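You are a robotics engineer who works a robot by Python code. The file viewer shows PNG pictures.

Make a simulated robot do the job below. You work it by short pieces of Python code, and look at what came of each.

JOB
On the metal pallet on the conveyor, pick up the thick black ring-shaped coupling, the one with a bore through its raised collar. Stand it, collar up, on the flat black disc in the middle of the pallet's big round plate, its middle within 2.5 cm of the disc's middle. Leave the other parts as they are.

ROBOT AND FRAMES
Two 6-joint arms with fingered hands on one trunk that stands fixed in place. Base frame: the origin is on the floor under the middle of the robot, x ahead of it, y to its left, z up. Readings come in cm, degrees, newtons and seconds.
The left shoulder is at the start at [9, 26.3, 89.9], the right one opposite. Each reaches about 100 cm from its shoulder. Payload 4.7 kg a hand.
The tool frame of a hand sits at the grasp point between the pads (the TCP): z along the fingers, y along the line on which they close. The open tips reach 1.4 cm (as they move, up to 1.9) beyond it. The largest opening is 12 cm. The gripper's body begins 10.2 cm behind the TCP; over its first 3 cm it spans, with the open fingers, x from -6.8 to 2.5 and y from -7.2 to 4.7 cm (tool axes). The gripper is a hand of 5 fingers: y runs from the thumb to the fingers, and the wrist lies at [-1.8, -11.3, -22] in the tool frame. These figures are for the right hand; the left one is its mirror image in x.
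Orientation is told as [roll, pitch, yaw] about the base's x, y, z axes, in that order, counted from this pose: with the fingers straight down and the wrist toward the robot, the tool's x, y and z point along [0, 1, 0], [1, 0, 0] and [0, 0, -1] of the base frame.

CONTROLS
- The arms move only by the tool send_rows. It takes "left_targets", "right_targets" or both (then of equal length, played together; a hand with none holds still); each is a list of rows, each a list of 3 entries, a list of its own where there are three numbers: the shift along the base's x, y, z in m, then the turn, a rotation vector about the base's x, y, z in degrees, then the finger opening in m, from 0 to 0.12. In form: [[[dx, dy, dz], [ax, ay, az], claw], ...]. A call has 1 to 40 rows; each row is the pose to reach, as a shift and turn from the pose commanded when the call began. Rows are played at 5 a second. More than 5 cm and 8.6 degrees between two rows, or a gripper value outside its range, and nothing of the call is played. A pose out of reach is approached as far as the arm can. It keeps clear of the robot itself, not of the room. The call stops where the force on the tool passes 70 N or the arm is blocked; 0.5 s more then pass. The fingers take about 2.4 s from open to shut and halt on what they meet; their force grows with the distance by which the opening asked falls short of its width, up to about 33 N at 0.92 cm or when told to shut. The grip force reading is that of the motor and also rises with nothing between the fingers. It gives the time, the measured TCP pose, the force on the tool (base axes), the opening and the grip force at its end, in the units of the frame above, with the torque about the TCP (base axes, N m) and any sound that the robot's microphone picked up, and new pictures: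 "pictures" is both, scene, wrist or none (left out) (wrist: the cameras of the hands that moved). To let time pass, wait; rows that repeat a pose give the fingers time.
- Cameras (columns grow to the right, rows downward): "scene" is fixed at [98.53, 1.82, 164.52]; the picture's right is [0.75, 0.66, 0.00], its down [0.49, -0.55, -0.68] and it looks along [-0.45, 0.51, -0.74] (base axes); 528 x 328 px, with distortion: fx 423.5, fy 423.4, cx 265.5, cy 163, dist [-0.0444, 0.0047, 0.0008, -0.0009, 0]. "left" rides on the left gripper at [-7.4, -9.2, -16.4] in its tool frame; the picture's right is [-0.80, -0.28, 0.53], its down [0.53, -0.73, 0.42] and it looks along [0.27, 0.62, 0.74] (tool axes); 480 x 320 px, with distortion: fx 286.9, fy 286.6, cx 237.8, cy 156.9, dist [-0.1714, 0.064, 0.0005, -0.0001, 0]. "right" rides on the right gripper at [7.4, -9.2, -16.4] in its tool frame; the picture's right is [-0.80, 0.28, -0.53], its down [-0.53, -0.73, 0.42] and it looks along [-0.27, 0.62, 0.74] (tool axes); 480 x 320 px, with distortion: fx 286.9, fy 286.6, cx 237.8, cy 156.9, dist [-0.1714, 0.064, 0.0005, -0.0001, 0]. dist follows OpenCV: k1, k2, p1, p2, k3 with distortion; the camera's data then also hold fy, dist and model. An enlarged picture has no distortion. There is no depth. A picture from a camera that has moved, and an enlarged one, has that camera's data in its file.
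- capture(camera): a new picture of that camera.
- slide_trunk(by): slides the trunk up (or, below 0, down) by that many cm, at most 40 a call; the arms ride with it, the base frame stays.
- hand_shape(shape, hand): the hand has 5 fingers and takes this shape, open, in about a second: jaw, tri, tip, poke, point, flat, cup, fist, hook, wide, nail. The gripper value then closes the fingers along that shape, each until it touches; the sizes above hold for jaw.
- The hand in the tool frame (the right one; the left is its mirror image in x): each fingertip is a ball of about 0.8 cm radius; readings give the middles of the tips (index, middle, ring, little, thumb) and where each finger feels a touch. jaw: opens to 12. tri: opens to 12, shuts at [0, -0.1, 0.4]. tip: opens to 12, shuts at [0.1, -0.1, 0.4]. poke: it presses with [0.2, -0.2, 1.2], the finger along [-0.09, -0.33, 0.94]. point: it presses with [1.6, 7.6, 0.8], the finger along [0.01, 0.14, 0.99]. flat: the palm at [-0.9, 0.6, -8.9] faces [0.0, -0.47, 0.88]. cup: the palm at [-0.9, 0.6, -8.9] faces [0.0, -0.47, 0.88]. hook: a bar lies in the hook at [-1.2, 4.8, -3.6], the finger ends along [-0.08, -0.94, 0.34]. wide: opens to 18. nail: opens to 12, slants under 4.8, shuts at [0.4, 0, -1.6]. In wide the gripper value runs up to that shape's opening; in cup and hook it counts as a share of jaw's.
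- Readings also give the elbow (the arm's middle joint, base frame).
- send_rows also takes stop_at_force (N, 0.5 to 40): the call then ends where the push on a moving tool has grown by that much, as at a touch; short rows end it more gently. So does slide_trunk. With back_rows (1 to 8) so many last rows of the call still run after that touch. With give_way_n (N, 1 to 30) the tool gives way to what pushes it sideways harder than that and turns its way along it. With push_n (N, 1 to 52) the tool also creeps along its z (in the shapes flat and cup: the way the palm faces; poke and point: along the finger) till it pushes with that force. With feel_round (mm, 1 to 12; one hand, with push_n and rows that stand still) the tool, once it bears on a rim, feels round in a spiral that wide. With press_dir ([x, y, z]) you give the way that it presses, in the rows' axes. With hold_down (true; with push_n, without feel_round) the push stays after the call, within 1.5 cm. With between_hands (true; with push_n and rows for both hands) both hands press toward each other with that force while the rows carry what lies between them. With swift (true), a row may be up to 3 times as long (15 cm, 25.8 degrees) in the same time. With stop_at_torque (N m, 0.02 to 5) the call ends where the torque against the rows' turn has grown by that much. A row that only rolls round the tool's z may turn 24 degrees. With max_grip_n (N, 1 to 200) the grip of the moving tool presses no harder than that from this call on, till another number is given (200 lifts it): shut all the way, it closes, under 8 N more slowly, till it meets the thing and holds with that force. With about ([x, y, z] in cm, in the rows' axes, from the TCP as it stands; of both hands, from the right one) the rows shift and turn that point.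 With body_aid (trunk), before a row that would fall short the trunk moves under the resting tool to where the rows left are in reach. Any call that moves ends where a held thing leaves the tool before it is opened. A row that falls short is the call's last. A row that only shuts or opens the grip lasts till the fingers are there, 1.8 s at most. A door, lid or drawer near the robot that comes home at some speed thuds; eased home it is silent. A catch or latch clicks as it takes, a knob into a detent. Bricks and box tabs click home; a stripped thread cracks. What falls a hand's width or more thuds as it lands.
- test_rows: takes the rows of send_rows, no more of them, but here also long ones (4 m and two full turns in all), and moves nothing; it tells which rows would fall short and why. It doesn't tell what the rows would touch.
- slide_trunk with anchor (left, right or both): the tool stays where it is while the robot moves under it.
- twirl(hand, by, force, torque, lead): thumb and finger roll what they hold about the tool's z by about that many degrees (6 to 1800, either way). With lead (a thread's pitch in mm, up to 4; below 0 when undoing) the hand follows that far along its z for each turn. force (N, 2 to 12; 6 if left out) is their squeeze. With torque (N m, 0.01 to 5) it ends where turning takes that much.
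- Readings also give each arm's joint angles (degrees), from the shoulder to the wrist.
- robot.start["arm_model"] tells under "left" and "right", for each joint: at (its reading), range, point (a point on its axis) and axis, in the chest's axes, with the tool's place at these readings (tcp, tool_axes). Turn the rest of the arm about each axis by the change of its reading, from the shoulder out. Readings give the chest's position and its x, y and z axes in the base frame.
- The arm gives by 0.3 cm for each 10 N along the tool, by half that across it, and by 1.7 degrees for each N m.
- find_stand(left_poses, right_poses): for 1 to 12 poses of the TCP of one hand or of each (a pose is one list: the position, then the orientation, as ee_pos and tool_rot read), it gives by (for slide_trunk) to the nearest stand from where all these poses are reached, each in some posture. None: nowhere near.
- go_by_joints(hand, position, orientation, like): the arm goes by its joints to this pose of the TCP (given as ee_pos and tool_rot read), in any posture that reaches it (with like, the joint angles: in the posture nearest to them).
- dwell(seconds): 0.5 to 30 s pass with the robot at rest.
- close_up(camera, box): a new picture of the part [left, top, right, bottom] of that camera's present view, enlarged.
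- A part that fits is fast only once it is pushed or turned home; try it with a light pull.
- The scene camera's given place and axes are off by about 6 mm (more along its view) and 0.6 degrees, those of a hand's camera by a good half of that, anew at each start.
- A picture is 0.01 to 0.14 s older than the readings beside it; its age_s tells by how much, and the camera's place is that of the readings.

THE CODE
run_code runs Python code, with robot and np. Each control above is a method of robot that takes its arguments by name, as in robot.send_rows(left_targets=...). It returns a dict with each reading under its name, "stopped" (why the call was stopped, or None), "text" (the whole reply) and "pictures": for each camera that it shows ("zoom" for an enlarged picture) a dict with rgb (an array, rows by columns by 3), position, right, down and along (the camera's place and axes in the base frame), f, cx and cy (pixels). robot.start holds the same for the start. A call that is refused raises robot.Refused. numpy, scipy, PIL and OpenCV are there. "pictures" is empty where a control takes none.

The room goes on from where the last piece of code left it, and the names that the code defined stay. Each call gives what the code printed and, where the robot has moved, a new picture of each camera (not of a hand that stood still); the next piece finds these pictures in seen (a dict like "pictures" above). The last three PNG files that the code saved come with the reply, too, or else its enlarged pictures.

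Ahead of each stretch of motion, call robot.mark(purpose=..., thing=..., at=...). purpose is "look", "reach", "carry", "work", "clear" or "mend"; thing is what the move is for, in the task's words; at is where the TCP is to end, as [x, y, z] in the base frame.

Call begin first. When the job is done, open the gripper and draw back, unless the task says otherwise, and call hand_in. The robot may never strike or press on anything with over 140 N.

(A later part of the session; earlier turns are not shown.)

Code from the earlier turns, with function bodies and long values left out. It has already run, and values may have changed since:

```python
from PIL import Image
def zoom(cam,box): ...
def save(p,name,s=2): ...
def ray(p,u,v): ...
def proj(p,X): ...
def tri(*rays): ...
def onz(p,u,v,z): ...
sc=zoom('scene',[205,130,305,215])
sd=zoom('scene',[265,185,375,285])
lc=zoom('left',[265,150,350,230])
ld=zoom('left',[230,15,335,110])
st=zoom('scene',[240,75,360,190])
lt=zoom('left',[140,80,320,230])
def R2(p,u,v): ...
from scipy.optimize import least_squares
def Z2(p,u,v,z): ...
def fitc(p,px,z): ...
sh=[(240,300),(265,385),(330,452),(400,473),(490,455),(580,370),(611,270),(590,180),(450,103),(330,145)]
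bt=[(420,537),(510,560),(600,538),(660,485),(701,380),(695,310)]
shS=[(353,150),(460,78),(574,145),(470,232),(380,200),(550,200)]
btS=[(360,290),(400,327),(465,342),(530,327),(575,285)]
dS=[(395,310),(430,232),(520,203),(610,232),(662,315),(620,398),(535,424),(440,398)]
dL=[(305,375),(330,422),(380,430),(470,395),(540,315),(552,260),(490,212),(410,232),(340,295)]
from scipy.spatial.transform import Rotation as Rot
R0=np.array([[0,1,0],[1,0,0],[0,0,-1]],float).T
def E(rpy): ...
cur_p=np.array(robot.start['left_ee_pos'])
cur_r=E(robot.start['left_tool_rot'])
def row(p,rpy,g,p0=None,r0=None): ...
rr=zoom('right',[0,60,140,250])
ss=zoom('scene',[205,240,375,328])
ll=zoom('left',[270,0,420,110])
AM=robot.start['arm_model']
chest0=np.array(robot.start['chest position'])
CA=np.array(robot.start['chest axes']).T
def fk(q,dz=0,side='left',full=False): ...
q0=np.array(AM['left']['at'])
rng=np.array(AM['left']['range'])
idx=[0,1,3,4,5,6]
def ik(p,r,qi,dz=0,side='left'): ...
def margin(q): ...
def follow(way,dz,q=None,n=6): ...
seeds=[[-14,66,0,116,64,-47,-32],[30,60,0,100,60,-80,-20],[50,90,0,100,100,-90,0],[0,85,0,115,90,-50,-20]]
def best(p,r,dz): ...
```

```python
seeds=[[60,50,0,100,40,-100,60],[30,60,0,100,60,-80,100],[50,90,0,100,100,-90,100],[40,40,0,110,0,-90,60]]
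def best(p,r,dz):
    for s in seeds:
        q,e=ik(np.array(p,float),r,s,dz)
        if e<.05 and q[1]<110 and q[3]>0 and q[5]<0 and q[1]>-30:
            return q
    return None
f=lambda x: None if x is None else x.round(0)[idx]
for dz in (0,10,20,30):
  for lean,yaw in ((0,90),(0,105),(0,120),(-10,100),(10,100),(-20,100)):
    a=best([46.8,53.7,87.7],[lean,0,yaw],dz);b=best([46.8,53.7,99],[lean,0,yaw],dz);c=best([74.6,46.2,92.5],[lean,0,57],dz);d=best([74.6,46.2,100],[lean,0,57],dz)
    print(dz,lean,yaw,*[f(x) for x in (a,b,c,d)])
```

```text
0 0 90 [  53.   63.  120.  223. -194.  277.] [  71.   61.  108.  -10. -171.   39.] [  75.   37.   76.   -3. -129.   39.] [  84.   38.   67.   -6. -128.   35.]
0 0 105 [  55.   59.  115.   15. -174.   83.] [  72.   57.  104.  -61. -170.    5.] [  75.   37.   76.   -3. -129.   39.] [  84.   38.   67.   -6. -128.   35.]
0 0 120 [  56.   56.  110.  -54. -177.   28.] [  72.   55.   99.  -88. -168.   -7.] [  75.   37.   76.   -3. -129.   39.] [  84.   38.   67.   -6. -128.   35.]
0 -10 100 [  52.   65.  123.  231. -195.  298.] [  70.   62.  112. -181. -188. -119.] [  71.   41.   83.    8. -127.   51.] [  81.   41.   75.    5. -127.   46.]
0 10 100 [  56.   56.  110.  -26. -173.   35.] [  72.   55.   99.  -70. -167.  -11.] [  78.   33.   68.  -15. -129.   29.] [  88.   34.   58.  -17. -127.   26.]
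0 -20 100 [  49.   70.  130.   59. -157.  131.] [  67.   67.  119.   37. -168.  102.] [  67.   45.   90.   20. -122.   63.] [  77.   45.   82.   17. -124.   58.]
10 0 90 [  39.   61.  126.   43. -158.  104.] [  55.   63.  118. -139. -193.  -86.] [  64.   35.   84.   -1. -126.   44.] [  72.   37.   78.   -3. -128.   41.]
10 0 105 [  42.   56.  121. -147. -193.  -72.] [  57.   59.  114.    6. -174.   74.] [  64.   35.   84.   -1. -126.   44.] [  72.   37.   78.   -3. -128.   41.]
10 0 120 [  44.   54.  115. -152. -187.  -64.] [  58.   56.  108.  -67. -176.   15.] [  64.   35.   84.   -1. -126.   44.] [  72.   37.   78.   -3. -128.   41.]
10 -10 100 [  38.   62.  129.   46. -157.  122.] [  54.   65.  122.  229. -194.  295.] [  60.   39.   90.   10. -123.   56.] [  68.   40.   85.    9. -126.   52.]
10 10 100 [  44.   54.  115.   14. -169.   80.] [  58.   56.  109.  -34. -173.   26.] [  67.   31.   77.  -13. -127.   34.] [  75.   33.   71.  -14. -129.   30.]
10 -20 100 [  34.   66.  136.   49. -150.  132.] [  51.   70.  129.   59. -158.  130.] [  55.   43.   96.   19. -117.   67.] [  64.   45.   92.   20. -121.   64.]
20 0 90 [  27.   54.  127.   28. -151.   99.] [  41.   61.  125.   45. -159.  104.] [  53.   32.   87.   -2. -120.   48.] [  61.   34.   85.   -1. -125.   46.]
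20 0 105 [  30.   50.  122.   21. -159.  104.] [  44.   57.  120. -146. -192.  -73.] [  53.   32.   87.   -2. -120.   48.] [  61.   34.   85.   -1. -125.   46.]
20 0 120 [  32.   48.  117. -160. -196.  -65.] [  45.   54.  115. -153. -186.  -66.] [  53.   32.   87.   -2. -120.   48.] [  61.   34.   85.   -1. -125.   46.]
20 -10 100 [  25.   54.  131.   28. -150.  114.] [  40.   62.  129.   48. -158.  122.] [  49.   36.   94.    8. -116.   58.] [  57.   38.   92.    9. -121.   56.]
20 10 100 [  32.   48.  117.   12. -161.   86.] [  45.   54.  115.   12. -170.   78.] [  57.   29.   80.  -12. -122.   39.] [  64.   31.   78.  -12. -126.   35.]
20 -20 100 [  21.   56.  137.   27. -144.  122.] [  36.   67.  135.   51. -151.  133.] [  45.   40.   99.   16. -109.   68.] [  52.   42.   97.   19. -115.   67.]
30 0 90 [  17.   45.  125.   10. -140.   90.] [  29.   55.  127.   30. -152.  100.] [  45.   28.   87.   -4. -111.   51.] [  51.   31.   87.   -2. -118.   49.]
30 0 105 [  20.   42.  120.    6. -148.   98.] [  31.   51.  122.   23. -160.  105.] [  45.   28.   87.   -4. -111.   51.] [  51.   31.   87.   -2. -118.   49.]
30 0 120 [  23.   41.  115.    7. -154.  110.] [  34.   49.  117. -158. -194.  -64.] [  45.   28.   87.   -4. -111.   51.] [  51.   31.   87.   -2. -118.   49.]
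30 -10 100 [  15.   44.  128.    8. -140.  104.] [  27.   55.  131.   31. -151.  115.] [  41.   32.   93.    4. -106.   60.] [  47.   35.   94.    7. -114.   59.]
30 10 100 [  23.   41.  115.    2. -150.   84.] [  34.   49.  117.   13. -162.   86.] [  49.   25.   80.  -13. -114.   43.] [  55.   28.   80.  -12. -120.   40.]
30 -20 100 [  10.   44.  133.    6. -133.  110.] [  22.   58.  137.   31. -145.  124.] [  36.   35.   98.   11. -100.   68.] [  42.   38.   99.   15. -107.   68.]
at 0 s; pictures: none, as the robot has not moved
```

```python
seeds=[[50,80,0,100,90,-90,-10],[-14,66,0,116,64,-47,-32],[30,60,0,100,60,-80,-20],[0,85,0,115,90,-50,-20]]
def best(p,r,dz,s0=None):
    for s in ([s0] if s0 is not None else [])+seeds:
        q,e=ik(np.array(p,float),r,s,dz)
        if e<.05 and q[1]<110 and margin(q)>-15:
            return q
    return None
for p in ([52,48,104],[52,44,104],[54,48,104],[56,48,104],[56,44,104],[54,50,108],[50,46,104]):
  for r in ([20,0,-45],[10,0,-45]):
    q=None;L=[]
    for dz in range(0,45,4):
        q=best(p,r,dz,q);L.append(None if q is None else (int(q[1]),int(q[3]),int(q[5])))
    print(p,r,L)
for dz in (38,40,44):
    q=best([46.6,53.5,87.7],[20,0,-45],dz);print(dz,q.round(0),fk(q,dz,full=True)[2].round(0).tolist())
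    q=best([45.5,52.5,97],[20,0,-45],dz);print(dz,q.round(0),fk(q,dz,full=True)[2].round(0).tolist())
```

```text
[52, 48, 104] [20, 0, -45] [(79, 101, -110), (83, 106, -101), (88, 110, -91), (94, 114, -80), (98, 117, -68), (102, 120, -58), (101, 122, -54), (96, 124, -54), (90, 125, -56), (84, 125, -58), (77, 125, -60), (71, 124, -62)]
[52, 48, 104] [10, 0, -45] [(76, 93, -114), (80, 98, -106), (84, 103, -98), (88, 107, -89), (91, 110, -80), (92, 113, -72), (92, 115, -67), (90, 117, -64), (86, 118, -63), (81, 118, -63), (76, 118, -64), (70, 117, -65)]
[52, 44, 104] [20, 0, -45] [(73, 105, -114), (77, 110, -106), (81, 114, -98), (84, 118, -90), (87, 122, -82), (88, 125, -76), (87, 127, -72), (84, 128, -70), (80, 129, -70), (75, 130, -70), (69, 129, -71), (63, 128, -71)]
[52, 44, 104] [10, 0, -45] [(72, 98, -116), (75, 103, -109), (79, 107, -101), (81, 111, -94), (83, 115, -87), (84, 118, -81), (84, 120, -76), (82, 122, -73), (79, 123, -72), (74, 123, -71), (70, 123, -71), (65, 122, -72)]
[54, 48, 104] [20, 0, -45] [(75, 98, -112), (79, 103, -104), (83, 108, -96), (86, 111, -87), (89, 115, -79), (90, 117, -72), (89, 120, -68), (87, 121, -65), (83, 122, -65), (78, 122, -65), (72, 122, -65), (67, 121, -66)]
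[54, 48, 104] [10, 0, -45] [(73, 91, -116), (76, 96, -109), (79, 100, -101), (82, 104, -94), (84, 107, -87), (85, 110, -81), (84, 112, -76), (83, 114, -72), (80, 115, -70), (76, 115, -69), (72, 115, -69), (67, 114, -69)]
[56, 48, 104] [20, 0, -45] [(72, 96, -114), (75, 101, -107), (78, 105, -100), (80, 109, -93), (82, 112, -86), (83, 115, -80), (82, 117, -76), (80, 118, -73), (77, 119, -71), (73, 119, -70), (68, 119, -69), (64, 118, -69)]
[56, 48, 104] [10, 0, -45] [(70, 88, -117), (73, 93, -111), (75, 97, -105), (77, 101, -98), (79, 105, -92), (79, 107, -86), (79, 109, -82), (77, 111, -78), (75, 112, -76), (72, 112, -74), (68, 112, -73), (64, 111, -72)]
[56, 44, 104] [20, 0, -45] [(67, 100, -117), (70, 105, -111), (72, 109, -105), (74, 113, -99), (75, 116, -93), (75, 119, -88), (75, 121, -84), (73, 123, -82), (70, 124, -80), (66, 124, -79), (62, 123, -77), (57, 122, -76)]
[56, 44, 104] [10, 0, -45] [(66, 92, -119), (69, 97, -113), (71, 102, -107), (72, 106, -101), (73, 109, -96), (74, 112, -91), (73, 114, -87), (72, 116, -84), (69, 117, -82), (66, 117, -80), (62, 117, -79), (58, 116, -78)]
[54, 50, 108] [20, 0, -45] [(73, 90, -118), (77, 96, -111), (81, 101, -102), (86, 105, -93), (89, 109, -84), (93, 112, -75), (94, 115, -67), (94, 117, -62), (91, 119, -60), (86, 120, -60), (81, 120, -60), (76, 119, -61)]
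[54, 50, 108] [10, 0, -45] [(71, 82, -122), (75, 88, -116), (78, 93, -108), (81, 98, -100), (84, 102, -92), (86, 105, -85), (88, 108, -78), (87, 110, -73), (86, 111, -69), (82, 112, -67), (79, 113, -67), (74, 112, -66)]
[50, 46, 104] [20, 0, -45] [(80, 105, -110), (85, 110, -100), (91, 115, -88), (98, 118, -75), None, None, None, (104, 128, -45), (94, 130, -52), (86, 130, -57), (78, 130, -60), (71, 129, -62)]
[50, 46, 104] [10, 0, -45] [(78, 98, -113), (82, 103, -104), (87, 108, -95), (91, 112, -85), (96, 115, -74), (99, 118, -65), (98, 120, -60), (95, 122, -58), (90, 123, -59), (84, 123, -60), (78, 123, -62), (71, 122, -64)]
38 [-14.  70.   0. 118.  65. -45. -29.] [[7.0, 19.0, 127.0], [6.0, 27.0, 127.0], [5.0, 39.0, 123.0], [3.0, 67.0, 112.0], [14.0, 66.0, 110.0], [34.0, 57.0, 109.0], [38.0, 56.0, 105.0]]
38 [-23.  96.   0. 125.  68. -28. -10.] [[7.0, 19.0, 127.0], [6.0, 27.0, 127.0], [5.0, 39.0, 128.0], [6.0, 69.0, 131.0], [16.0, 67.0, 127.0], [33.0, 56.0, 118.0], [37.0, 55.0, 114.0]]
40 [-14.  66.   0. 116.  64. -47. -32.] [[7.0, 19.0, 129.0], [6.0, 27.0, 129.0], [4.0, 38.0, 124.0], [3.0, 66.0, 112.0], [14.0, 65.0, 110.0], [34.0, 57.0, 109.0], [38.0, 56.0, 105.0]]
40 [-20.  88.   0. 125.  67. -34. -15.] [[7.0, 19.0, 129.0], [6.0, 27.0, 129.0], [5.0, 39.0, 129.0], [5.0, 69.0, 127.0], [15.0, 67.0, 124.0], [33.0, 56.0, 118.0], [37.0, 55.0, 114.0]]
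44 [-13.  60.   0. 113.  62. -48. -38.] [[7.0, 19.0, 133.0], [7.0, 27.0, 133.0], [4.0, 38.0, 127.0], [2.0, 63.0, 111.0], [13.0, 63.0, 109.0], [34.0, 57.0, 109.0], [38.0, 56.0, 105.0]]
44 [-17.  77.   0. 123.  65. -42. -21.] [[7.0, 19.0, 133.0], [6.0, 27.0, 133.0], [5.0, 39.0, 130.0], [3.0, 68.0, 124.0], [14.0, 66.0, 121.0], [33.0, 56.0, 118.0], [37.0, 55.0, 114.0]]
at 0 s; pictures: none, as the robot has not moved
```

```python
from scipy.interpolate import CubicSpline
def ease(n): 
    t=np.linspace(0,1,n+1)[1:];return .5-.5*np.cos(np.pi*t)
def line(p0,r0,p1,r1,n,g0,g1):
    r1=r1 if isinstance(r1,Rot) else E(r1);d=(r1*r0.inv()).as_rotvec()
    return [(np.array(p0)+(np.array(p1)-p0)*s,Rot.from_rotvec(d*s)*r0,g0+(g1-g0)*s) for s in ease(n)]
def mk(path,p0,r0): return [row(p,r,g,p0,r0) for p,r,g in path]
path=line(cur_p,cur_r,[52,48,103],[20,0,-45],14,.12,.11)
q=q0.copy();q[1]=105
for p,r,g in path:
    q,e=ik(p+[-.3,-.3,.37],r,q,0);print(p.round(1),q.round(0)[idx],round(e,2))
print(robot.test_rows(left_targets=mk(path,cur_p,cur_r))['text'])
```

```text
[ 36.   55.2 111. ] [  65.  107.   97.  108. -114.   24.] 0.0
[ 36.6  54.9 110.7] [  65.  106.   98.  108. -113.   23.] 0.0
[ 37.6  54.5 110.2] [  65.  105.   98.  108. -113.   22.] 0.0
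[ 38.9  53.9 109.6] [  65.  103.   99.  107. -112.   19.] 0.0
[ 40.4  53.2 108.8] [  65.  100.  100.  106. -111.   16.] 0.0
[ 42.1  52.4 108. ] [  66.   97.  101.  104. -110.   13.] 0.0
[ 43.9  51.6 107.1] [  66.   94.  102.  103. -110.    9.] 0.0
[ 45.7  50.8 106.2] [  66.   91.  103.  101. -110.    5.] 0.0
[ 47.4  50.1 105.3] [  66.   88.  103.  100. -109.    1.] 0.0
[ 49.   49.4 104.5] [  66.   86.  103.   99. -109.   -3.] 0.0
[ 50.2  48.8 103.9] [  66.   83.  103.   97. -109.   -6.] 0.0
[ 51.2  48.4 103.4] [  66.   82.  103.   97. -109.   -9.] 0.0
[ 51.8  48.1 103.1] [  66.   81.  103.   96. -109.  -10.] 0.0
[ 52.  48. 103.] [  66.   80.  103.   96. -109.  -11.] 0.0
every row is in reach
left fingertips at the last pose, as now bent (base frame): [[56.4, 42.7, 102.6], [57.7, 44.1, 103.2], [59.0, 45.2, 104.4], [59.5, 46.0, 107.0], [47.1, 52.9, 102.9]]
at 0 s; pictures: scene
```

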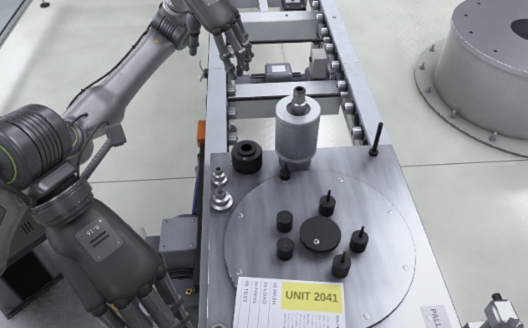

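```python
robot.mark(purpose='reach',thing='thick black ring-shaped coupling',at=[52,48,103])
r=robot.send_rows(left_targets=mk(path,cur_p,cur_r),pictures='none')
print(r['text'])
cmd_p=np.array([52,48,103.]);cmd_r=E([20,0,-45])
```

```text
clock: 3.9
left_ee_pos: [52.01, 47.81, 103.15]
left_tool_rot: [19.9, -0.1, -44.9]
left_wrist_force: [0.5, 0.4, 1.1]
left_ft_torque: [0.03, 0.01, -0.01]
left_gripper_width: 10.99
left_grip_force: 0.1
left_shape: jaw
left_fingertips: [[-0.75, 6.46, 0.58], [1.31, 6.43, 0.55], [3.3, 6.36, -0.06], [5.03, 6.29, -2.1], [-0.06, -6.33, 0.33]]
left_joint angles: [9.2, 139.4, 0.0, 99.3, 150.2, -51.1, -46.5]
left_elbow: [6.99, 54.25, 121.15]
right_ee_pos: [70.24, 9.96, 112.45]
right_tool_rot: [0.0, 0.1, 0.1]
right_wrist_force: [0.5, 0.6, -0.2]
right_ft_torque: [0.0, 0.01, 0.0]
right_gripper_width: 11.96
right_grip_force: 0.1
right_shape: jaw
right_fingertips: [[0.69, 6.82, 0.38], [-1.28, 6.79, 0.55], [-3.31, 6.83, 0.0], [-5.03, 6.7, -2.2], [0.08, -6.93, 0.28]]
right_joint angles: [119.2, 1.3, 0.0, 36.8, 11.7, -113.8, 31.3]
right_elbow: [43.1, -7.65, 110.26]
left joints allow a turn about the tool's z of: [10.0, -60.0]
trunk travel left (down, up): [-36.4, 57.6]
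chest position: [0.37, 0.18, 88.72]
chest axes: [[1.0, 0.0, -0.0035], [0.0, 1.0, -0.0025], [0.0035, 0.0025, 1.0]]
at 4 s; pictures: scene, left
```

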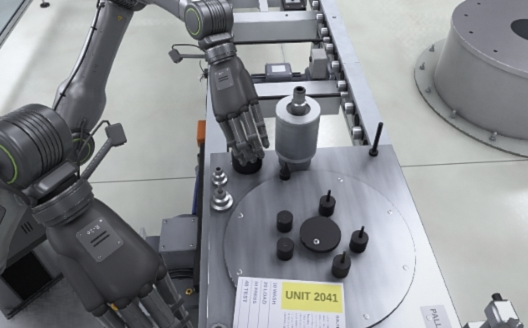

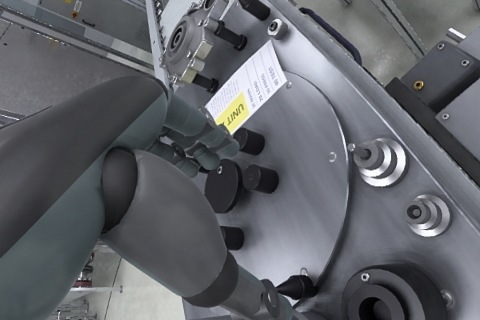

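```python
l1=seen['left'];s1=seen['scene']
la=zoom('left',[330,230,470,320]);lb=zoom('left',[180,110,300,260]);lf=zoom('left',[330,120,470,250])
save(la,'la.png');save(lb,'lb.png');save(lf,'lf.png')
qn=np.array(r['left_joint angles']);print(fk(qn)[0])
pn=fk(qn)[0];rn=Rot.from_matrix(fk(qn)[1]@R0.T)
q=qn.copy();qa=np.array([66,80,0,103,96,-109,-11.])
for dz in range(0,46,2):
    q,e=ik(pn,rn,q,dz);qa,ea=ik(pn,rn,qa,dz)
    print(dz,q.round(0)[idx],round(e,2),qa.round(0)[idx],round(ea,2))
```

```text
[ 51.65434572  47.58243694 103.5943964 ]
0 [  9. 139.  99. 150. -51. -46.] 0.0 [  67.   80.  103.   96. -109.  -11.] 0.0
2 [ 10. 137. 102. 146. -49. -44.] 0.0 [  62.   83.  105.   97. -105.  -11.] 0.0
4 [ 10. 135. 105. 142. -48. -41.] 0.0 [  57.   85.  108.   98. -100.  -11.] 0.0
6 [ 10. 132. 107. 138. -47. -38.] 0.0 [ 52.  88. 110.  99. -95. -11.] 0.0
8 [ 11. 130. 110. 133. -46. -34.] 0.0 [ 47.  90. 112. 100. -89. -12.] 0.0
10 [ 11. 127. 112. 128. -45. -31.] 0.0 [ 42.  93. 114. 100. -83. -12.] 0.0
12 [ 11. 124. 114. 123. -44. -28.] 0.0 [ 37.  96. 116. 101. -78. -13.] 0.0
14 [ 10. 122. 116. 118. -44. -25.] 0.0 [ 31.  99. 117. 101. -71. -13.] 0.0
16 [ 10. 119. 118. 114. -44. -22.] 0.0 [ 26. 101. 119. 101. -65. -14.] 0.0
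18 [  9. 116. 120. 109. -44. -19.] 0.0 [ 20. 104. 120. 101. -59. -14.] 0.0
20 [  8. 114. 121. 105. -43. -17.] 0.0 [ 15. 106. 121. 100. -54. -14.] 0.0
22 [  4. 115. 122. 103. -40. -16.] 0.0 [ 12. 106. 123.  98. -51. -13.] 0.0
24 [ -1. 117. 123. 101. -35. -15.] 0.0 [ 11. 103. 124.  94. -51. -12.] 0.0
26 [ -6. 119. 124. 100. -28. -14.] 0.0 [ 10. 101. 125.  90. -52. -11.] 0.0
28 [-12. 123. 124.  97. -22. -12.] 0.0 [  9.  97. 125.  87. -53. -10.] 0.0
30 [-18. 126. 124.  93. -15.  -7.] 0.0 [  8.  94. 126.  83. -54.  -9.] 0.0
32 [-24. 129. 125.  80.  -9.   5.] 0.0 [  7.  91. 126.  80. -56.  -9.] 0.0
34 [-29. 132. 125.  35.  -5.  50.] 0.0 [  6.  87. 127.  77. -57. -10.] 0.0
36 [-35. 136. 124. -29.  -7. 114.] 0.0 [  5.  84. 127.  74. -58. -10.] 0.0
38 [-40. 139. 124. -47. -12. 133.] 0.0 [  4.  80. 126.  72. -59. -11.] 0.0
40 [-45. 142. 123. -53. -18. 140.] 0.0 [  4.  77. 126.  69. -60. -13.] 0.0
42 [-50. 145. 123. -56. -23. 143.] 0.0 [  3.  74. 126.  67. -61. -14.] 0.0
44 [-55. 148. 122. -57. -28. 145.] 0.0 [  2.  71. 125.  65. -62. -16.] 0.0
at 4 s; pictures: la.png, lb.png, lf.png
```

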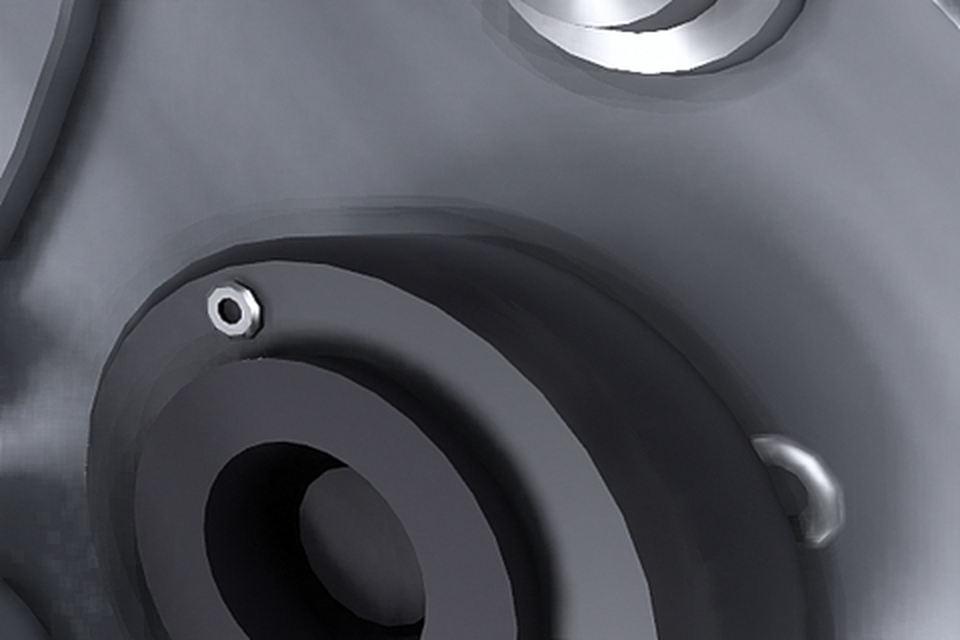

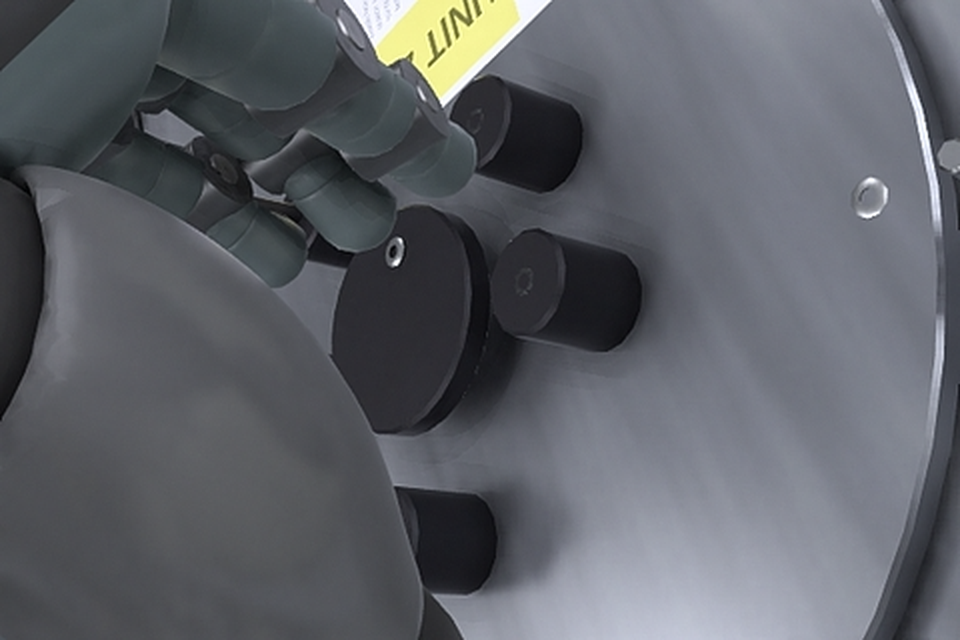

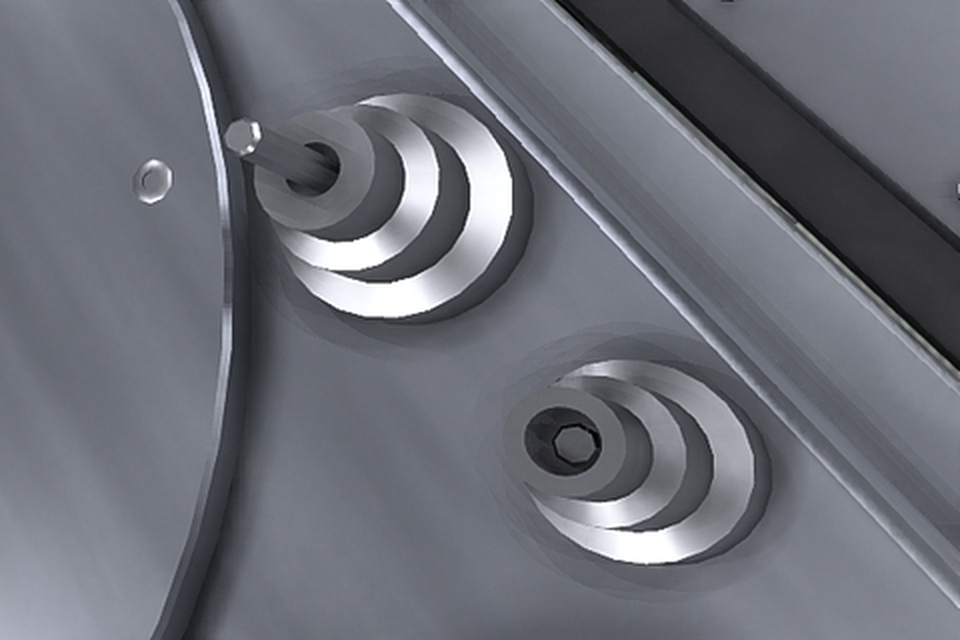

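```python
robot.mark(purpose='reach',thing='thick black ring-shaped coupling',at=[52,48,103])
r=robot.slide_trunk(by=22,anchor='left')
print(r['text'])
```

```text
clock: 7.8
left_ee_pos: [52.14, 47.83, 103.22]
left_tool_rot: [19.9, 0.0, -45.2]
left_wrist_force: [0.0, 0.3, -0.8]
left_ft_torque: [-0.04, -0.02, -0.02]
left_gripper_width: 10.99
left_grip_force: 0.1
left_shape: jaw
left_fingertips: [[-0.75, 6.46, 0.58], [1.31, 6.43, 0.55], [3.3, 6.36, -0.06], [5.03, 6.29, -2.1], [-0.06, -6.33, 0.33]]
left_joint angles: [2.2, 117.1, 0.0, 122.0, 104.7, -37.1, -16.7]
left_elbow: [9.89, 64.73, 130.24]
right_ee_pos: [70.3, 9.96, 134.27]
right_tool_rot: [0.0, 0.2, 0.1]
right_wrist_force: [0.0, 0.2, 0.3]
right_ft_torque: [-0.03, 0.02, 0.01]
right_gripper_width: 11.96
right_grip_force: 0.1
right_shape: jaw
right_fingertips: [[0.69, 6.82, 0.38], [-1.28, 6.79, 0.55], [-3.31, 6.83, 0.0], [-5.03, 6.7, -2.2], [0.08, -6.93, 0.28]]
right_joint angles: [118.9, 1.2, 0.0, 37.6, 11.6, -114.3, 31.4]
right_elbow: [43.28, -7.72, 132.37]
trunk travel left (down, up): [-58.4, 35.6]
chest position: [0.38, 0.37, 110.81]
chest axes: [[1.0, 0.0, -0.0038], [0.0, 1.0, -0.0027], [0.0038, 0.0027, 1.0]]
at 8 s; pictures: scene, right
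```

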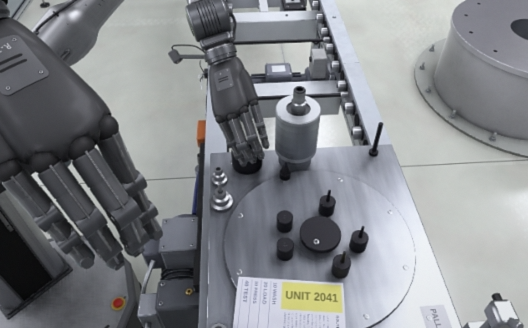

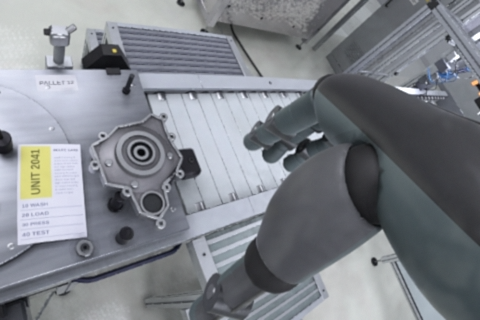

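```python
qn=np.array(r['left_joint angles']);dz=r['chest position'][2]-chest0[2]
off=fk(qn,dz)[0]-np.array(r['left_ee_pos']);print(off)
tp=np.array([52,48,101.])
qa,e=ik(tp+off,[20,0,-45],[14,100,0,123,96,-54,-13],dz);print(qa.round(1),e)
dev=[fk(qn+(qa-qn)*s,dz)[0]-off for s in np.linspace(0,1,6)];print(np.round(dev,1))
if e<.05 and qa[1]<107:
    robot.mark(purpose='reach',thing='thick black ring-shaped coupling',at=tp.tolist())
    r=robot.go_by_joints(hand='left',position=tp.tolist(),orientation=[20,0,-45],like=qa.round(1).tolist())
    print(r['text'])
```

```text
[-0.40871167 -0.35484979  0.36315885]
[ 10.4 103.1   0.  123.6  93.9 -51.3 -11.6] 3.290809936545133e-14
[[ 52.1  47.8 103.2]
 [ 52.   48.  102.8]
 [ 51.9  48.  102.3]
 [ 51.8  48.1 101.9]
 [ 51.9  48.1 101.4]
 [ 52.   48.  101. ]]
clock: 10.1
left_ee_pos: [51.99, 48.08, 101.06]
left_tool_rot: [19.9, -0.1, -45.0]
left_wrist_force: [-0.4, 0.5, 0.3]
left_ft_torque: [-0.01, 0.0, 0.04]
left_gripper_width: 10.99
left_grip_force: 0.1
left_shape: jaw
left_fingertips: [[-0.75, 6.46, 0.58], [1.31, 6.43, 0.55], [3.3, 6.36, -0.06], [5.03, 6.29, -2.1], [-0.06, -6.33, 0.33]]
left_joint angles: [10.5, 103.0, 0.0, 123.6, 93.6, -51.4, -11.7]
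left_elbow: [11.53, 67.87, 121.09]
right_ee_pos: [70.25, 9.9, 134.41]
right_tool_rot: [0.0, 0.1, 0.1]
right_wrist_force: [-0.6, 1.4, 0.3]
right_ft_torque: [0.02, -0.02, 0.01]
right_gripper_width: 11.96
right_grip_force: 0.0
right_shape: jaw
right_fingertips: [[0.69, 6.82, 0.38], [-1.28, 6.79, 0.55], [-3.31, 6.83, 0.0], [-5.03, 6.7, -2.2], [0.08, -6.93, 0.28]]
right_joint angles: [118.7, 1.2, 0.0, 38.0, 11.6, -114.5, 31.4]
right_elbow: [43.73, -7.97, 132.14]
trunk travel left (down, up): [-58.4, 35.6]
chest position: [0.39, 0.18, 110.73]
chest axes: [[1.0, 0.0, -0.0036], [0.0, 1.0, -0.0027], [0.0036, 0.0027, 1.0]]
at 10 s; pictures: scene, left
```

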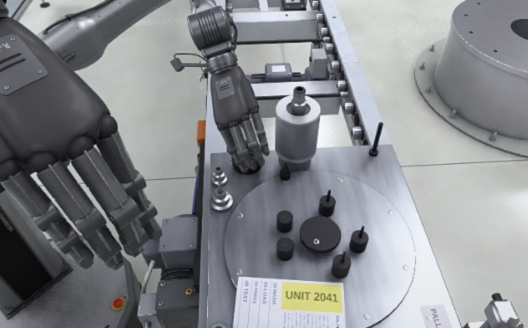

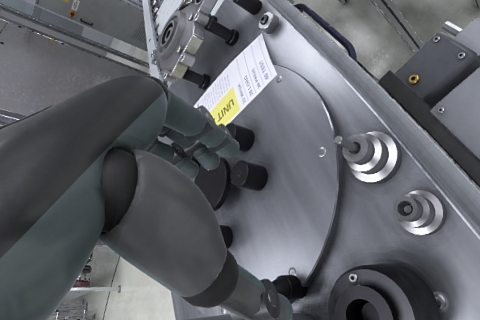

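```python
robot.mark(purpose='reach',thing='thick black ring-shaped coupling',at=tp.tolist())
r=robot.slide_trunk(by=20,anchor='left')
print(r['text'])
pts={
'cscrew':(R2(sc,450,217),R2(lc,488,136),R2(la,231,310)),
'bore':(R2(sc,462,136),R2(lc,402,268),R2(la,315,570)),
'small hex top':(R2(sc,244,299),R2(lc,896,81),R2(lf,564,441)),
'dscrew':(R2(sd,502,367),R2(ld,475,255),R2(lb,394,251)),
'postD':(R2(sd,298,204),R2(ld,572,394),R2(lb,524,281)),
'postE':(R2(sd,301,385),R2(ld,666,201),R2(lb,476,120)),
'platescrew2':(R2(sd,6,198),R2(ld,913,585),R2(lb,869,197)),
'st2pin':(R2(sc,252,413),R2(ll,548,609),R2(lf,243,135)),
}
for k,v in pts.items():
    X,e=tri(*v);X2,e2=tri(*v[1:]);print(k,X.round(2),np.round(e,2),X2.round(2),np.round(e2,2))
```

```text
clock: 13.6
left_ee_pos: [51.98, 48.09, 101.0]
left_tool_rot: [19.9, -0.1, -45.0]
left_wrist_force: [0.1, -0.9, 0.4]
left_ft_torque: [0.0, -0.01, 0.0]
left_gripper_width: 10.99
left_grip_force: 0.1
left_shape: jaw
left_fingertips: [[-0.75, 6.46, 0.58], [1.31, 6.43, 0.55], [3.3, 6.36, -0.06], [5.03, 6.29, -2.1], [-0.06, -6.33, 0.33]]
left_joint angles: [1.5, 70.6, 0.0, 124.9, 64.7, -61.8, -16.4]
left_elbow: [11.29, 66.97, 116.61]
right_ee_pos: [70.37, 10.03, 154.37]
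right_tool_rot: [0.0, 0.1, 0.1]
right_wrist_force: [0.4, 1.2, -0.1]
right_ft_torque: [0.0, 0.0, -0.03]
right_gripper_width: 11.96
right_grip_force: 0.0
right_shape: jaw
right_fingertips: [[0.69, 6.82, 0.38], [-1.28, 6.79, 0.55], [-3.31, 6.83, 0.0], [-5.03, 6.7, -2.2], [0.08, -6.93, 0.28]]
right_joint angles: [119.0, 1.3, 0.0, 37.4, 11.7, -114.2, 31.4]
right_elbow: [43.41, -7.53, 152.27]
trunk travel left (down, up): [-78.4, 15.6]
chest position: [0.5, 0.26, 130.6]
chest axes: [[1.0, 0.0, -0.0037], [0.0, 1.0, -0.0028], [0.0037, 0.0028, 1.0]]
cscrew [48.5  51.38 90.12] [0.44 0.21 0.41] [47.25 51.15 92.71] [0.03 0.03]
bore [46.64 53.96 90.65] [0.51 0.27 0.53] [45.4  53.48 93.53] [0.03 0.03]
small hex top [45.64 44.84 89.37] [0.18 0.21 0.26] [44.65 45.04 91.87] [0.08 0.08]
dscrew [75.38 44.05 89.87] [0.28 0.06 0.31] [72.88 44.31 91.76] [0.13 0.13]
postD [66.81 44.31 90.36] [0.28 0.08 0.29] [63.92 44.61 93.02] [0.11 0.11]
postE [71.27 38.92 90.44] [0.15 0.08 0.21] [70.48 39.15 91.1 ] [0.14 0.14]
platescrew2 [57.33 39.98 86.26] [0.14 0.12 0.2 ] [54.55 40.78 90.2 ] [0.12 0.12]
st2pin [51.14 40.09 92.44] [0.11 0.11 0.13] [49.98 40.55 94.28] [0.08 0.08]
at 14 s; pictures: scene, right
```

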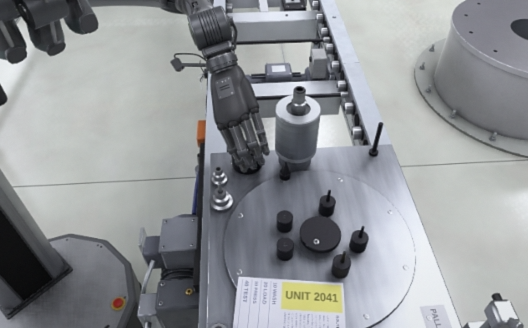

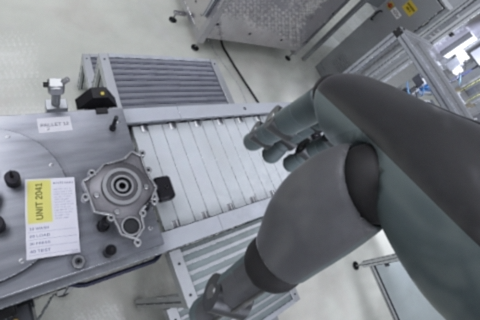

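```python
def tool2base(r,pts,side='left'):
    Rm=E(r[side+'_tool_rot']).as_matrix()@R0
    return np.array(pts)@Rm.T+np.array(r[side+'_ee_pos'])
from PIL import ImageDraw
def overlay(p,name,pts=(),circles=(),s=2):
    im=Image.fromarray(np.asarray(p['rgb']).astype(np.uint8));im=im.resize((im.width*s,im.height*s),Image.LANCZOS);d=ImageDraw.Draw(im)
    for X in pts:
        u,v=(proj(p,X)[0]+.5)*s-.5;d.ellipse([u-3,v-3,u+3,v+3],outline='red')
    for c,rad in circles:
        t=np.linspace(0,2*np.pi,60);Q=np.array(c)+rad*np.stack([np.cos(t),np.sin(t),0*t],1)
        d.line([tuple(x) for x in (proj(p,Q)+.5)*s-.5],fill='lime')
    im.save(name)
tips=tool2base(r,r['left_fingertips']);print(tips.round(2))
sf=zoom('scene',[205,115,305,185]);overlay(sf,'sf.png',tips)
r2=zoom('right',[0,140,130,280]);save(r2,'r2.png')
l2=zoom('left',[300,200,480,320]);overlay(l2,'l2.png',circles=[([46.7,53.9,90.7],2.4),([46.7,53.9,89.8],3.6),([46.7,53.9,84.7],3.8)])
rA=r
```

```text
[[ 56.19  43.16 100.21]
 [ 57.53  44.55 100.94]
 [ 58.66  45.77 102.19]
 [ 59.26  46.49 104.7 ]
 [ 47.54  52.61 100.66]]
at 14 s; pictures: sf.png, r2.png, l2.png
```

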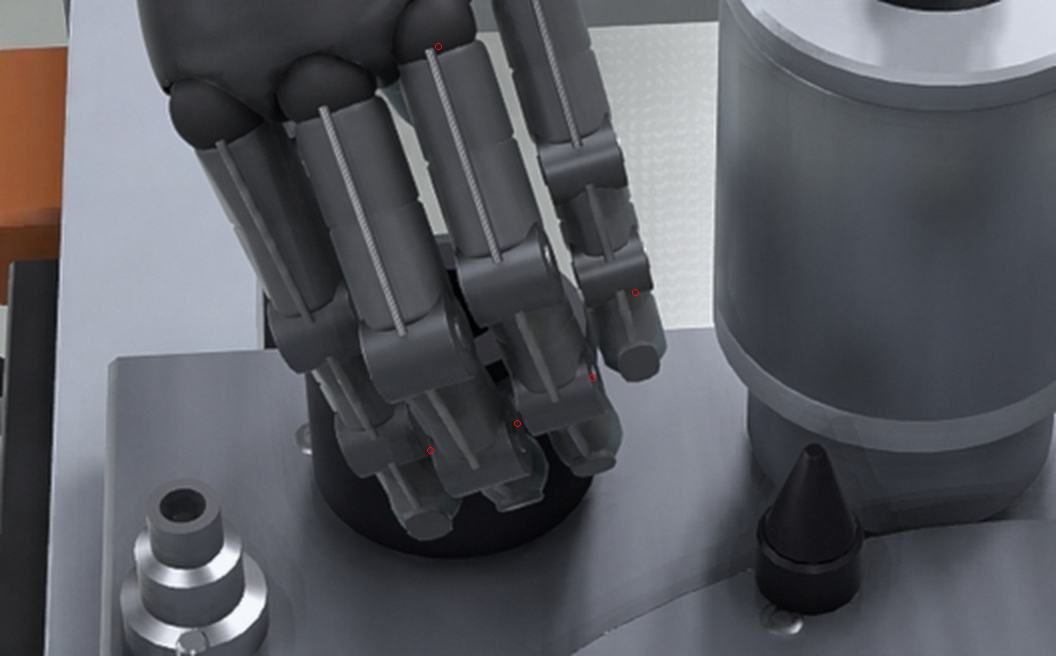

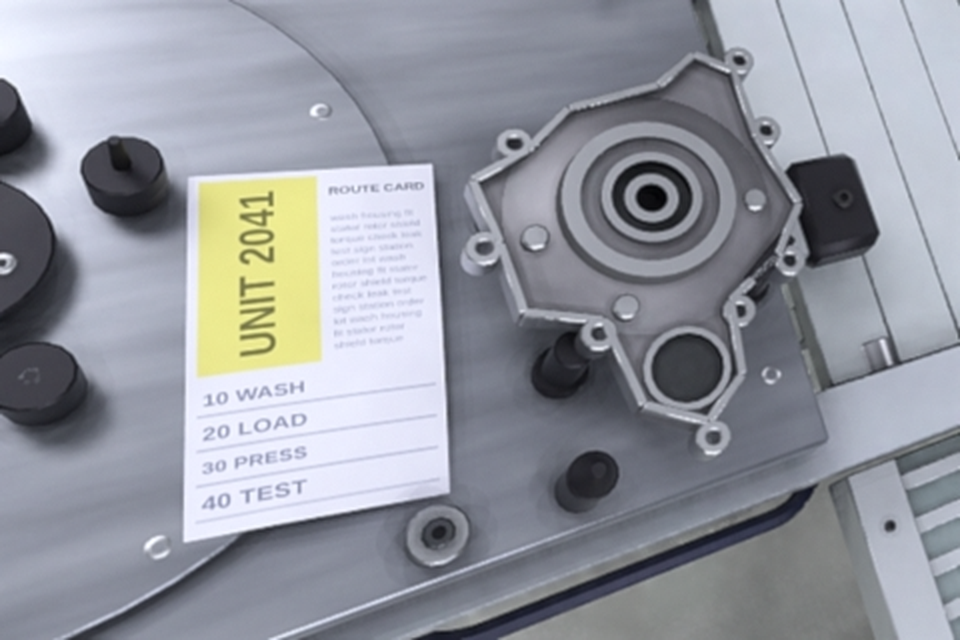

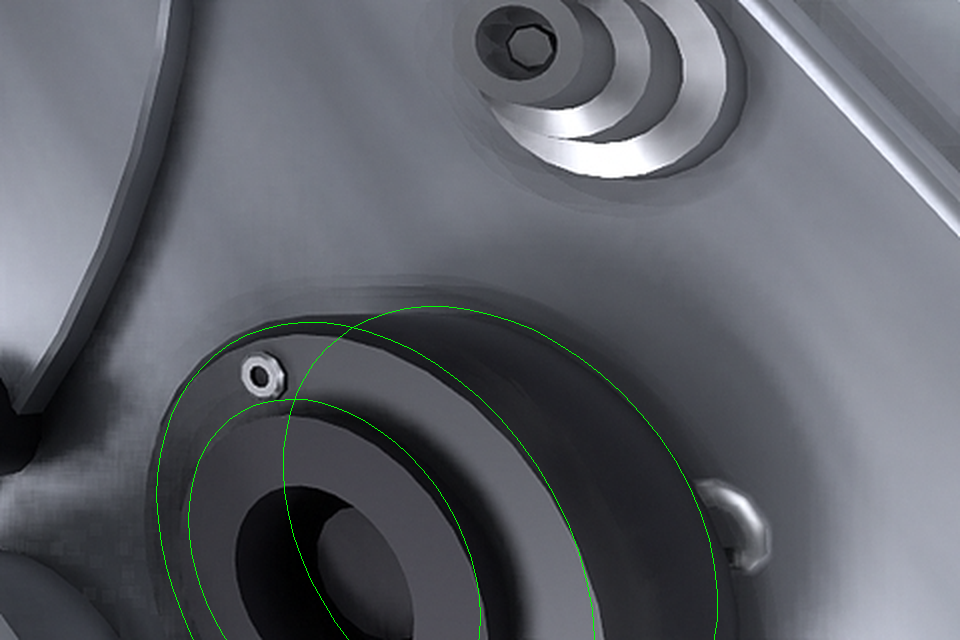

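```python
obs={
'cscrew':[('S',sc,450,217),('L',lc,488,136),('L',la,231,310),('L',l2,261,376)],
'bore':[('S',sc,462,136),('L',lc,402,268),('L',la,315,570)],
'hex':[('S',sc,244,299),('L',lc,896,81),('L',lf,564,441),('L',l2,516,43)],
'dscrew':[('S',sd,502,367),('L',ld,475,255),('L',lb,394,251),('R',r2,4,263)],
'postD':[('S',sd,298,204),('L',ld,572,394),('L',lb,524,281)],
'postE':[('S',sd,301,385),('L',ld,666,201),('L',lb,476,120),('R',r2,30,376)],
'ps2':[('S',sd,6,198),('L',ld,913,585),('L',lb,869,197)],
'ps1':[('S',sd,985,177),('L',ld,17,538)],
'st2pin':[('S',sc,252,413),('L',ll,548,609),('L',lf,243,135)],
'conetip':[('S',sc,764,254),('L',lt,612,257)],
'pinA':[('S',sd,587,35),('L',ld,196,432)],
'pinB':[('S',sd,808,272),('L',ld,187,195)],
'pinC':[('S',sd,687,437),('L',ld,364,44),('R',r2,115,142)],
'card1':[('S',ss,208,304),('L',ll,650,225),('R',rr,38,515),('R',r2,184,541)],
'card2':[('S',ss,855,345),('L',ll,131,241),('R',rr,63,59),('R',r2,188,177)],
'card3':[('L',ll,249,25),('R',rr,378,96),('R',r2,432,164)],
'y1':[('S',ss,477,336),('L',ll,392,221),('R',rr,67,299),('R',r2,197,376)],
'y2':[('S',ss,471,506),('L',ll,451,106),('R',rr,240,298),('R',r2,321,360)],
'y3':[('S',ss,853,531),('L',ll,197,131),('R',rr,234,85),('R',r2,317,177)],
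'ps3':[('S',ss,212,274),('L',ll,610,249),('R',rr,5,518),('R',r2,157,547)],
'ps4':[('S',ss,999,552),('L',ll,121,132),('R',rr,238,16),('R',r2,320,110)],
}
known=[(tips[0],sf,420,503),(tips[1],sf,508,478),(tips[2],sf,587,437),(tips[3],sf,632,338)]
def corr(p,c):
    A=np.stack([p['right'],p['down'],p['along']],1)
    A2=A@Rot.from_rotvec(np.radians(c[3:])).as_matrix()
    o=dict(p);o['position']=np.array(p['position'])+A@c[:3];o['right'],o['down'],o['along']=A2.T
    return o
names=list(obs)
X0=np.array([tri(*[R2(p,u,v) for _,p,u,v in obs[k]])[0] for k in names])
ci={'S':0,'L':1,'R':2}
sig=np.array([[.4,.4,.7,.4,.4,.4],[.25,.25,.35,.25,.25,.25],[.25,.25,.35,.25,.25,.25]])
def res(x):
    C=x[:18].reshape(3,6);X=x[18:].reshape(-1,3);out=[(C/sig).ravel()]
    for k,Xk in zip(names,X):
        for c,p,u,v in obs[k]:
            o,d=R2(corr(p,C[ci[c]]),u,v);out.append(np.cross(Xk-o,d)/(.05 if c=='S' else .1))
    for Xk,p,u,v in known:
        o,d=R2(corr(p,C[0]),u,v);out.append(np.cross(Xk-o,d)/.4)
    return np.concatenate(out)
sol=least_squares(res,np.r_[np.zeros(18),X0.ravel()])
C=sol.x[:18].reshape(3,6);print(C.round(2),sol.cost)
cov=np.linalg.inv(sol.jac.T@sol.jac);sd_=np.sqrt(np.diag(cov))[18:].reshape(-1,3)
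PX=dict(zip(names,sol.x[18:].reshape(-1,3)))
for k,s in zip(names,sd_):print(k,PX[k].round(2),s.round(2))
zc=PX['bore'][2]
for z in (zc-.7,zc-.9,zc-1.1):print('shoulder',round(z,1),fitc(corr(lc,C[1]),sh,z),fitc(corr(sc,C[0]),shS,z))
for z in (zc-5.5,zc-6,zc-6.5):print('bottom',round(z,1),fitc(corr(lc,C[1]),bt,z),fitc(corr(sc,C[0]),btS,z))
for z in (zc-.7,zc-1,zc-1.3):print('disc',round(z,1),fitc(corr(sd,C[0]),dS,z),fitc(corr(ld,C[1]),dL,z))
for z in (88,89,90):
  print('cyl lower rim',z,fitc(corr(st,C[0]),[(387,450),(420,482),(500,503),(570,490),(612,455)],z),fitc(corr(lt,C[1]),[(622,360),(615,440),(575,492),(520,527)],z))
```

```text
[[-0.16 -0.36 -0.39  0.52  0.11  0.34]
 [-0.03  0.08  0.5   0.16 -0.13 -0.28]
 [-0.41  0.43 -0.37  0.45 -0.06  0.16]] 43.25885128711023
cscrew [48.17 51.32 91.46] [0.12 0.1  0.2 ]
bore [46.4  53.82 91.99] [0.12 0.11 0.21]
hex [45.39 45.02 90.88] [0.11 0.09 0.2 ]
dscrew [74.78 44.3  90.53] [0.16 0.11 0.18]
postD [66.21 44.58 91.17] [0.14 0.1  0.17]
postE [70.64 39.31 91.16] [0.15 0.1  0.17]
ps2 [56.83 40.34 87.43] [0.13 0.09 0.19]
ps1 [81.8  63.41 87.3 ] [0.2  0.18 0.22]
st2pin [50.68 40.49 93.62] [0.12 0.09 0.18]
conetip [56.96 55.99 92.17] [0.14 0.13 0.2 ]
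pinA [70.58 54.07 94.67] [0.16 0.14 0.19]
pinB [81.11 50.82 94.68] [0.18 0.15 0.19]
pinC [81.56 43.54 94.67] [0.18 0.13 0.18]
card1 [66.88 29.06 87.31] [0.15 0.11 0.19]
card2 [83.61 41.76 87.35] [0.19 0.14 0.2 ]
card3 [91.25 31.89 87.33] [0.23 0.15 0.24]
y1 [74.28 34.02 87.43] [0.16 0.12 0.19]
y2 [77.77 29.51 87.44] [0.17 0.12 0.2 ]
y3 [87.06 36.58 87.4 ] [0.19 0.14 0.2 ]
ps3 [66.35 29.96 87.46] [0.15 0.11 0.19]
ps4 [90.77 38.99 87.38] [0.21 0.15 0.2 ]
shoulder 91.3 (array([46.43, 53.79,  3.52]), np.float64(0.08)) (array([46.47, 53.83,  3.47]), np.float64(0.12))
shoulder 91.1 (array([46.53, 53.82,  3.54]), np.float64(0.08)) (array([46.33, 53.97,  3.47]), np.float64(0.12))
shoulder 90.9 (array([46.64, 53.85,  3.55]), np.float64(0.08)) (array([46.19, 54.12,  3.48]), np.float64(0.12))
bottom 86.5 (array([46.23, 53.77,  3.69]), np.float64(0.04)) (array([46.44, 53.76,  3.78]), np.float64(0.01))
bottom 86.0 (array([46.47, 53.84,  3.73]), np.float64(0.04)) (array([46.1 , 54.09,  3.8 ]), np.float64(0.01))
bottom 85.5 (array([46.7 , 53.91,  3.78]), np.float64(0.04)) (array([45.77, 54.42,  3.82]), np.float64(0.01))
disc 91.3 (array([74.35, 46.06,  4.21]), np.float64(0.15)) (array([72.74, 46.76,  4.15]), np.float64(0.16))
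disc 91.0 (array([74.26, 46.24,  4.22]), np.float64(0.15)) (array([73.12, 46.75,  4.19]), np.float64(0.16))
disc 90.7 (array([74.16, 46.42,  4.24]), np.float64(0.15)) (array([73.5 , 46.74,  4.22]), np.float64(0.16))
cyl lower rim 88 (array([52.91, 64.98,  5.62]), np.float64(0.04)) (array([56.34, 63.71,  5.43]), np.float64(0.08))
cyl lower rim 89 (array([53.5 , 64.15,  5.54]), np.float64(0.04)) (array([55.59, 63.31,  5.29]), np.float64(0.08))
cyl lower rim 90 (array([54.09, 63.33,  5.47]), np.float64(0.04)) (array([54.84, 62.92,  5.15]), np.float64(0.08))
at 14 s; pictures: none, as the robot has not moved
```

```python
def spline(P,n):
    P=np.array(P,float);s=np.r_[0,np.cumsum(np.linalg.norm(np.diff(P,axis=0),axis=1))];s/=s[-1]
    return CubicSpline(s,P,bc_type='natural')(ease(n))
cmd_p=tp.copy();cmd_r=E([20,0,-45])
pre=np.array([45.7,53.1,95.5])
path=[(p,cmd_r,.11) for p in spline([cmd_p,[47.8,51.3,98.8],pre],9)]
rows=mk(path,cmd_p,cmd_r)
t=robot.test_rows(left_targets=rows+[row([46.15,53.55,89.1],cmd_r,.11,cmd_p,cmd_r)]);print(t['text'])
if 'every row is in reach' in t['text']:
    robot.mark(purpose='reach',thing='thick black ring-shaped coupling',at=[46.15,53.55,89.1])
    r=robot.send_rows(left_targets=rows,pictures='none');cmd_p=pre.copy()
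    print(r['text'])
    l3=zoom('left',[190,130,400,320]);s3=zoom('scene',[180,70,340,200])
    circ=[([46.4,53.8,92],2.35),([46.4,53.8,91.2],3.5),([46.4,53.8,86.3],3.75)]
    overlay(corr(l3,C[1]),'l3.png',tool2base(r,r['left_fingertips']),circ);overlay(corr(s3,C[0]),'s3.png',tool2base(r,r['left_fingertips']),circ)
```

```text
every row is in reach
left fingertips at the last pose, as now bent (base frame): [[50.3, 48.7, 88.4], [51.7, 50.0, 89.1], [52.9, 51.2, 90.2], [53.5, 52.0, 92.8], [41.7, 58.1, 88.8]]
clock: 16.5
left_ee_pos: [45.51, 52.98, 95.56]
left_tool_rot: [19.9, 0.0, -45.1]
left_wrist_force: [0.3, 0.9, 0.3]
left_ft_torque: [-0.02, 0.0, -0.04]
left_gripper_width: 10.99
left_grip_force: 0.1
left_shape: jaw
left_fingertips: [[-0.75, 6.46, 0.58], [1.31, 6.43, 0.55], [3.3, 6.36, -0.06], [5.03, 6.29, -2.1], [-0.06, -6.33, 0.33]]
left_joint angles: [-18.3, 80.5, 0.0, 123.3, 65.6, -39.1, -19.9]
left_elbow: [3.37, 68.75, 123.56]
right_ee_pos: [70.37, 10.03, 154.42]
right_tool_rot: [0.0, 0.1, 0.1]
right_wrist_force: [-0.1, 0.4, 0.3]
right_ft_torque: [-0.02, -0.02, 0.01]
right_gripper_width: 11.96
right_grip_force: 0.1
right_shape: jaw
right_fingertips: [[0.69, 6.82, 0.38], [-1.28, 6.79, 0.55], [-3.31, 6.83, 0.0], [-5.03, 6.7, -2.2], [0.08, -6.93, 0.28]]
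right_joint angles: [119.1, 1.4, 0.0, 37.1, 11.7, -114.1, 31.3]
right_elbow: [43.43, -7.81, 152.04]
left joints allow a turn about the tool's z of: [80.0, -120.0]
trunk travel left (down, up): [-78.4, 15.6]
chest position: [0.46, 0.29, 130.59]
chest axes: [[1.0, 0.0, -0.0034], [0.0, 1.0, -0.003], [0.0034, 0.003, 1.0]]
at 16 s; pictures: scene, left, l3.png, s3.png
```

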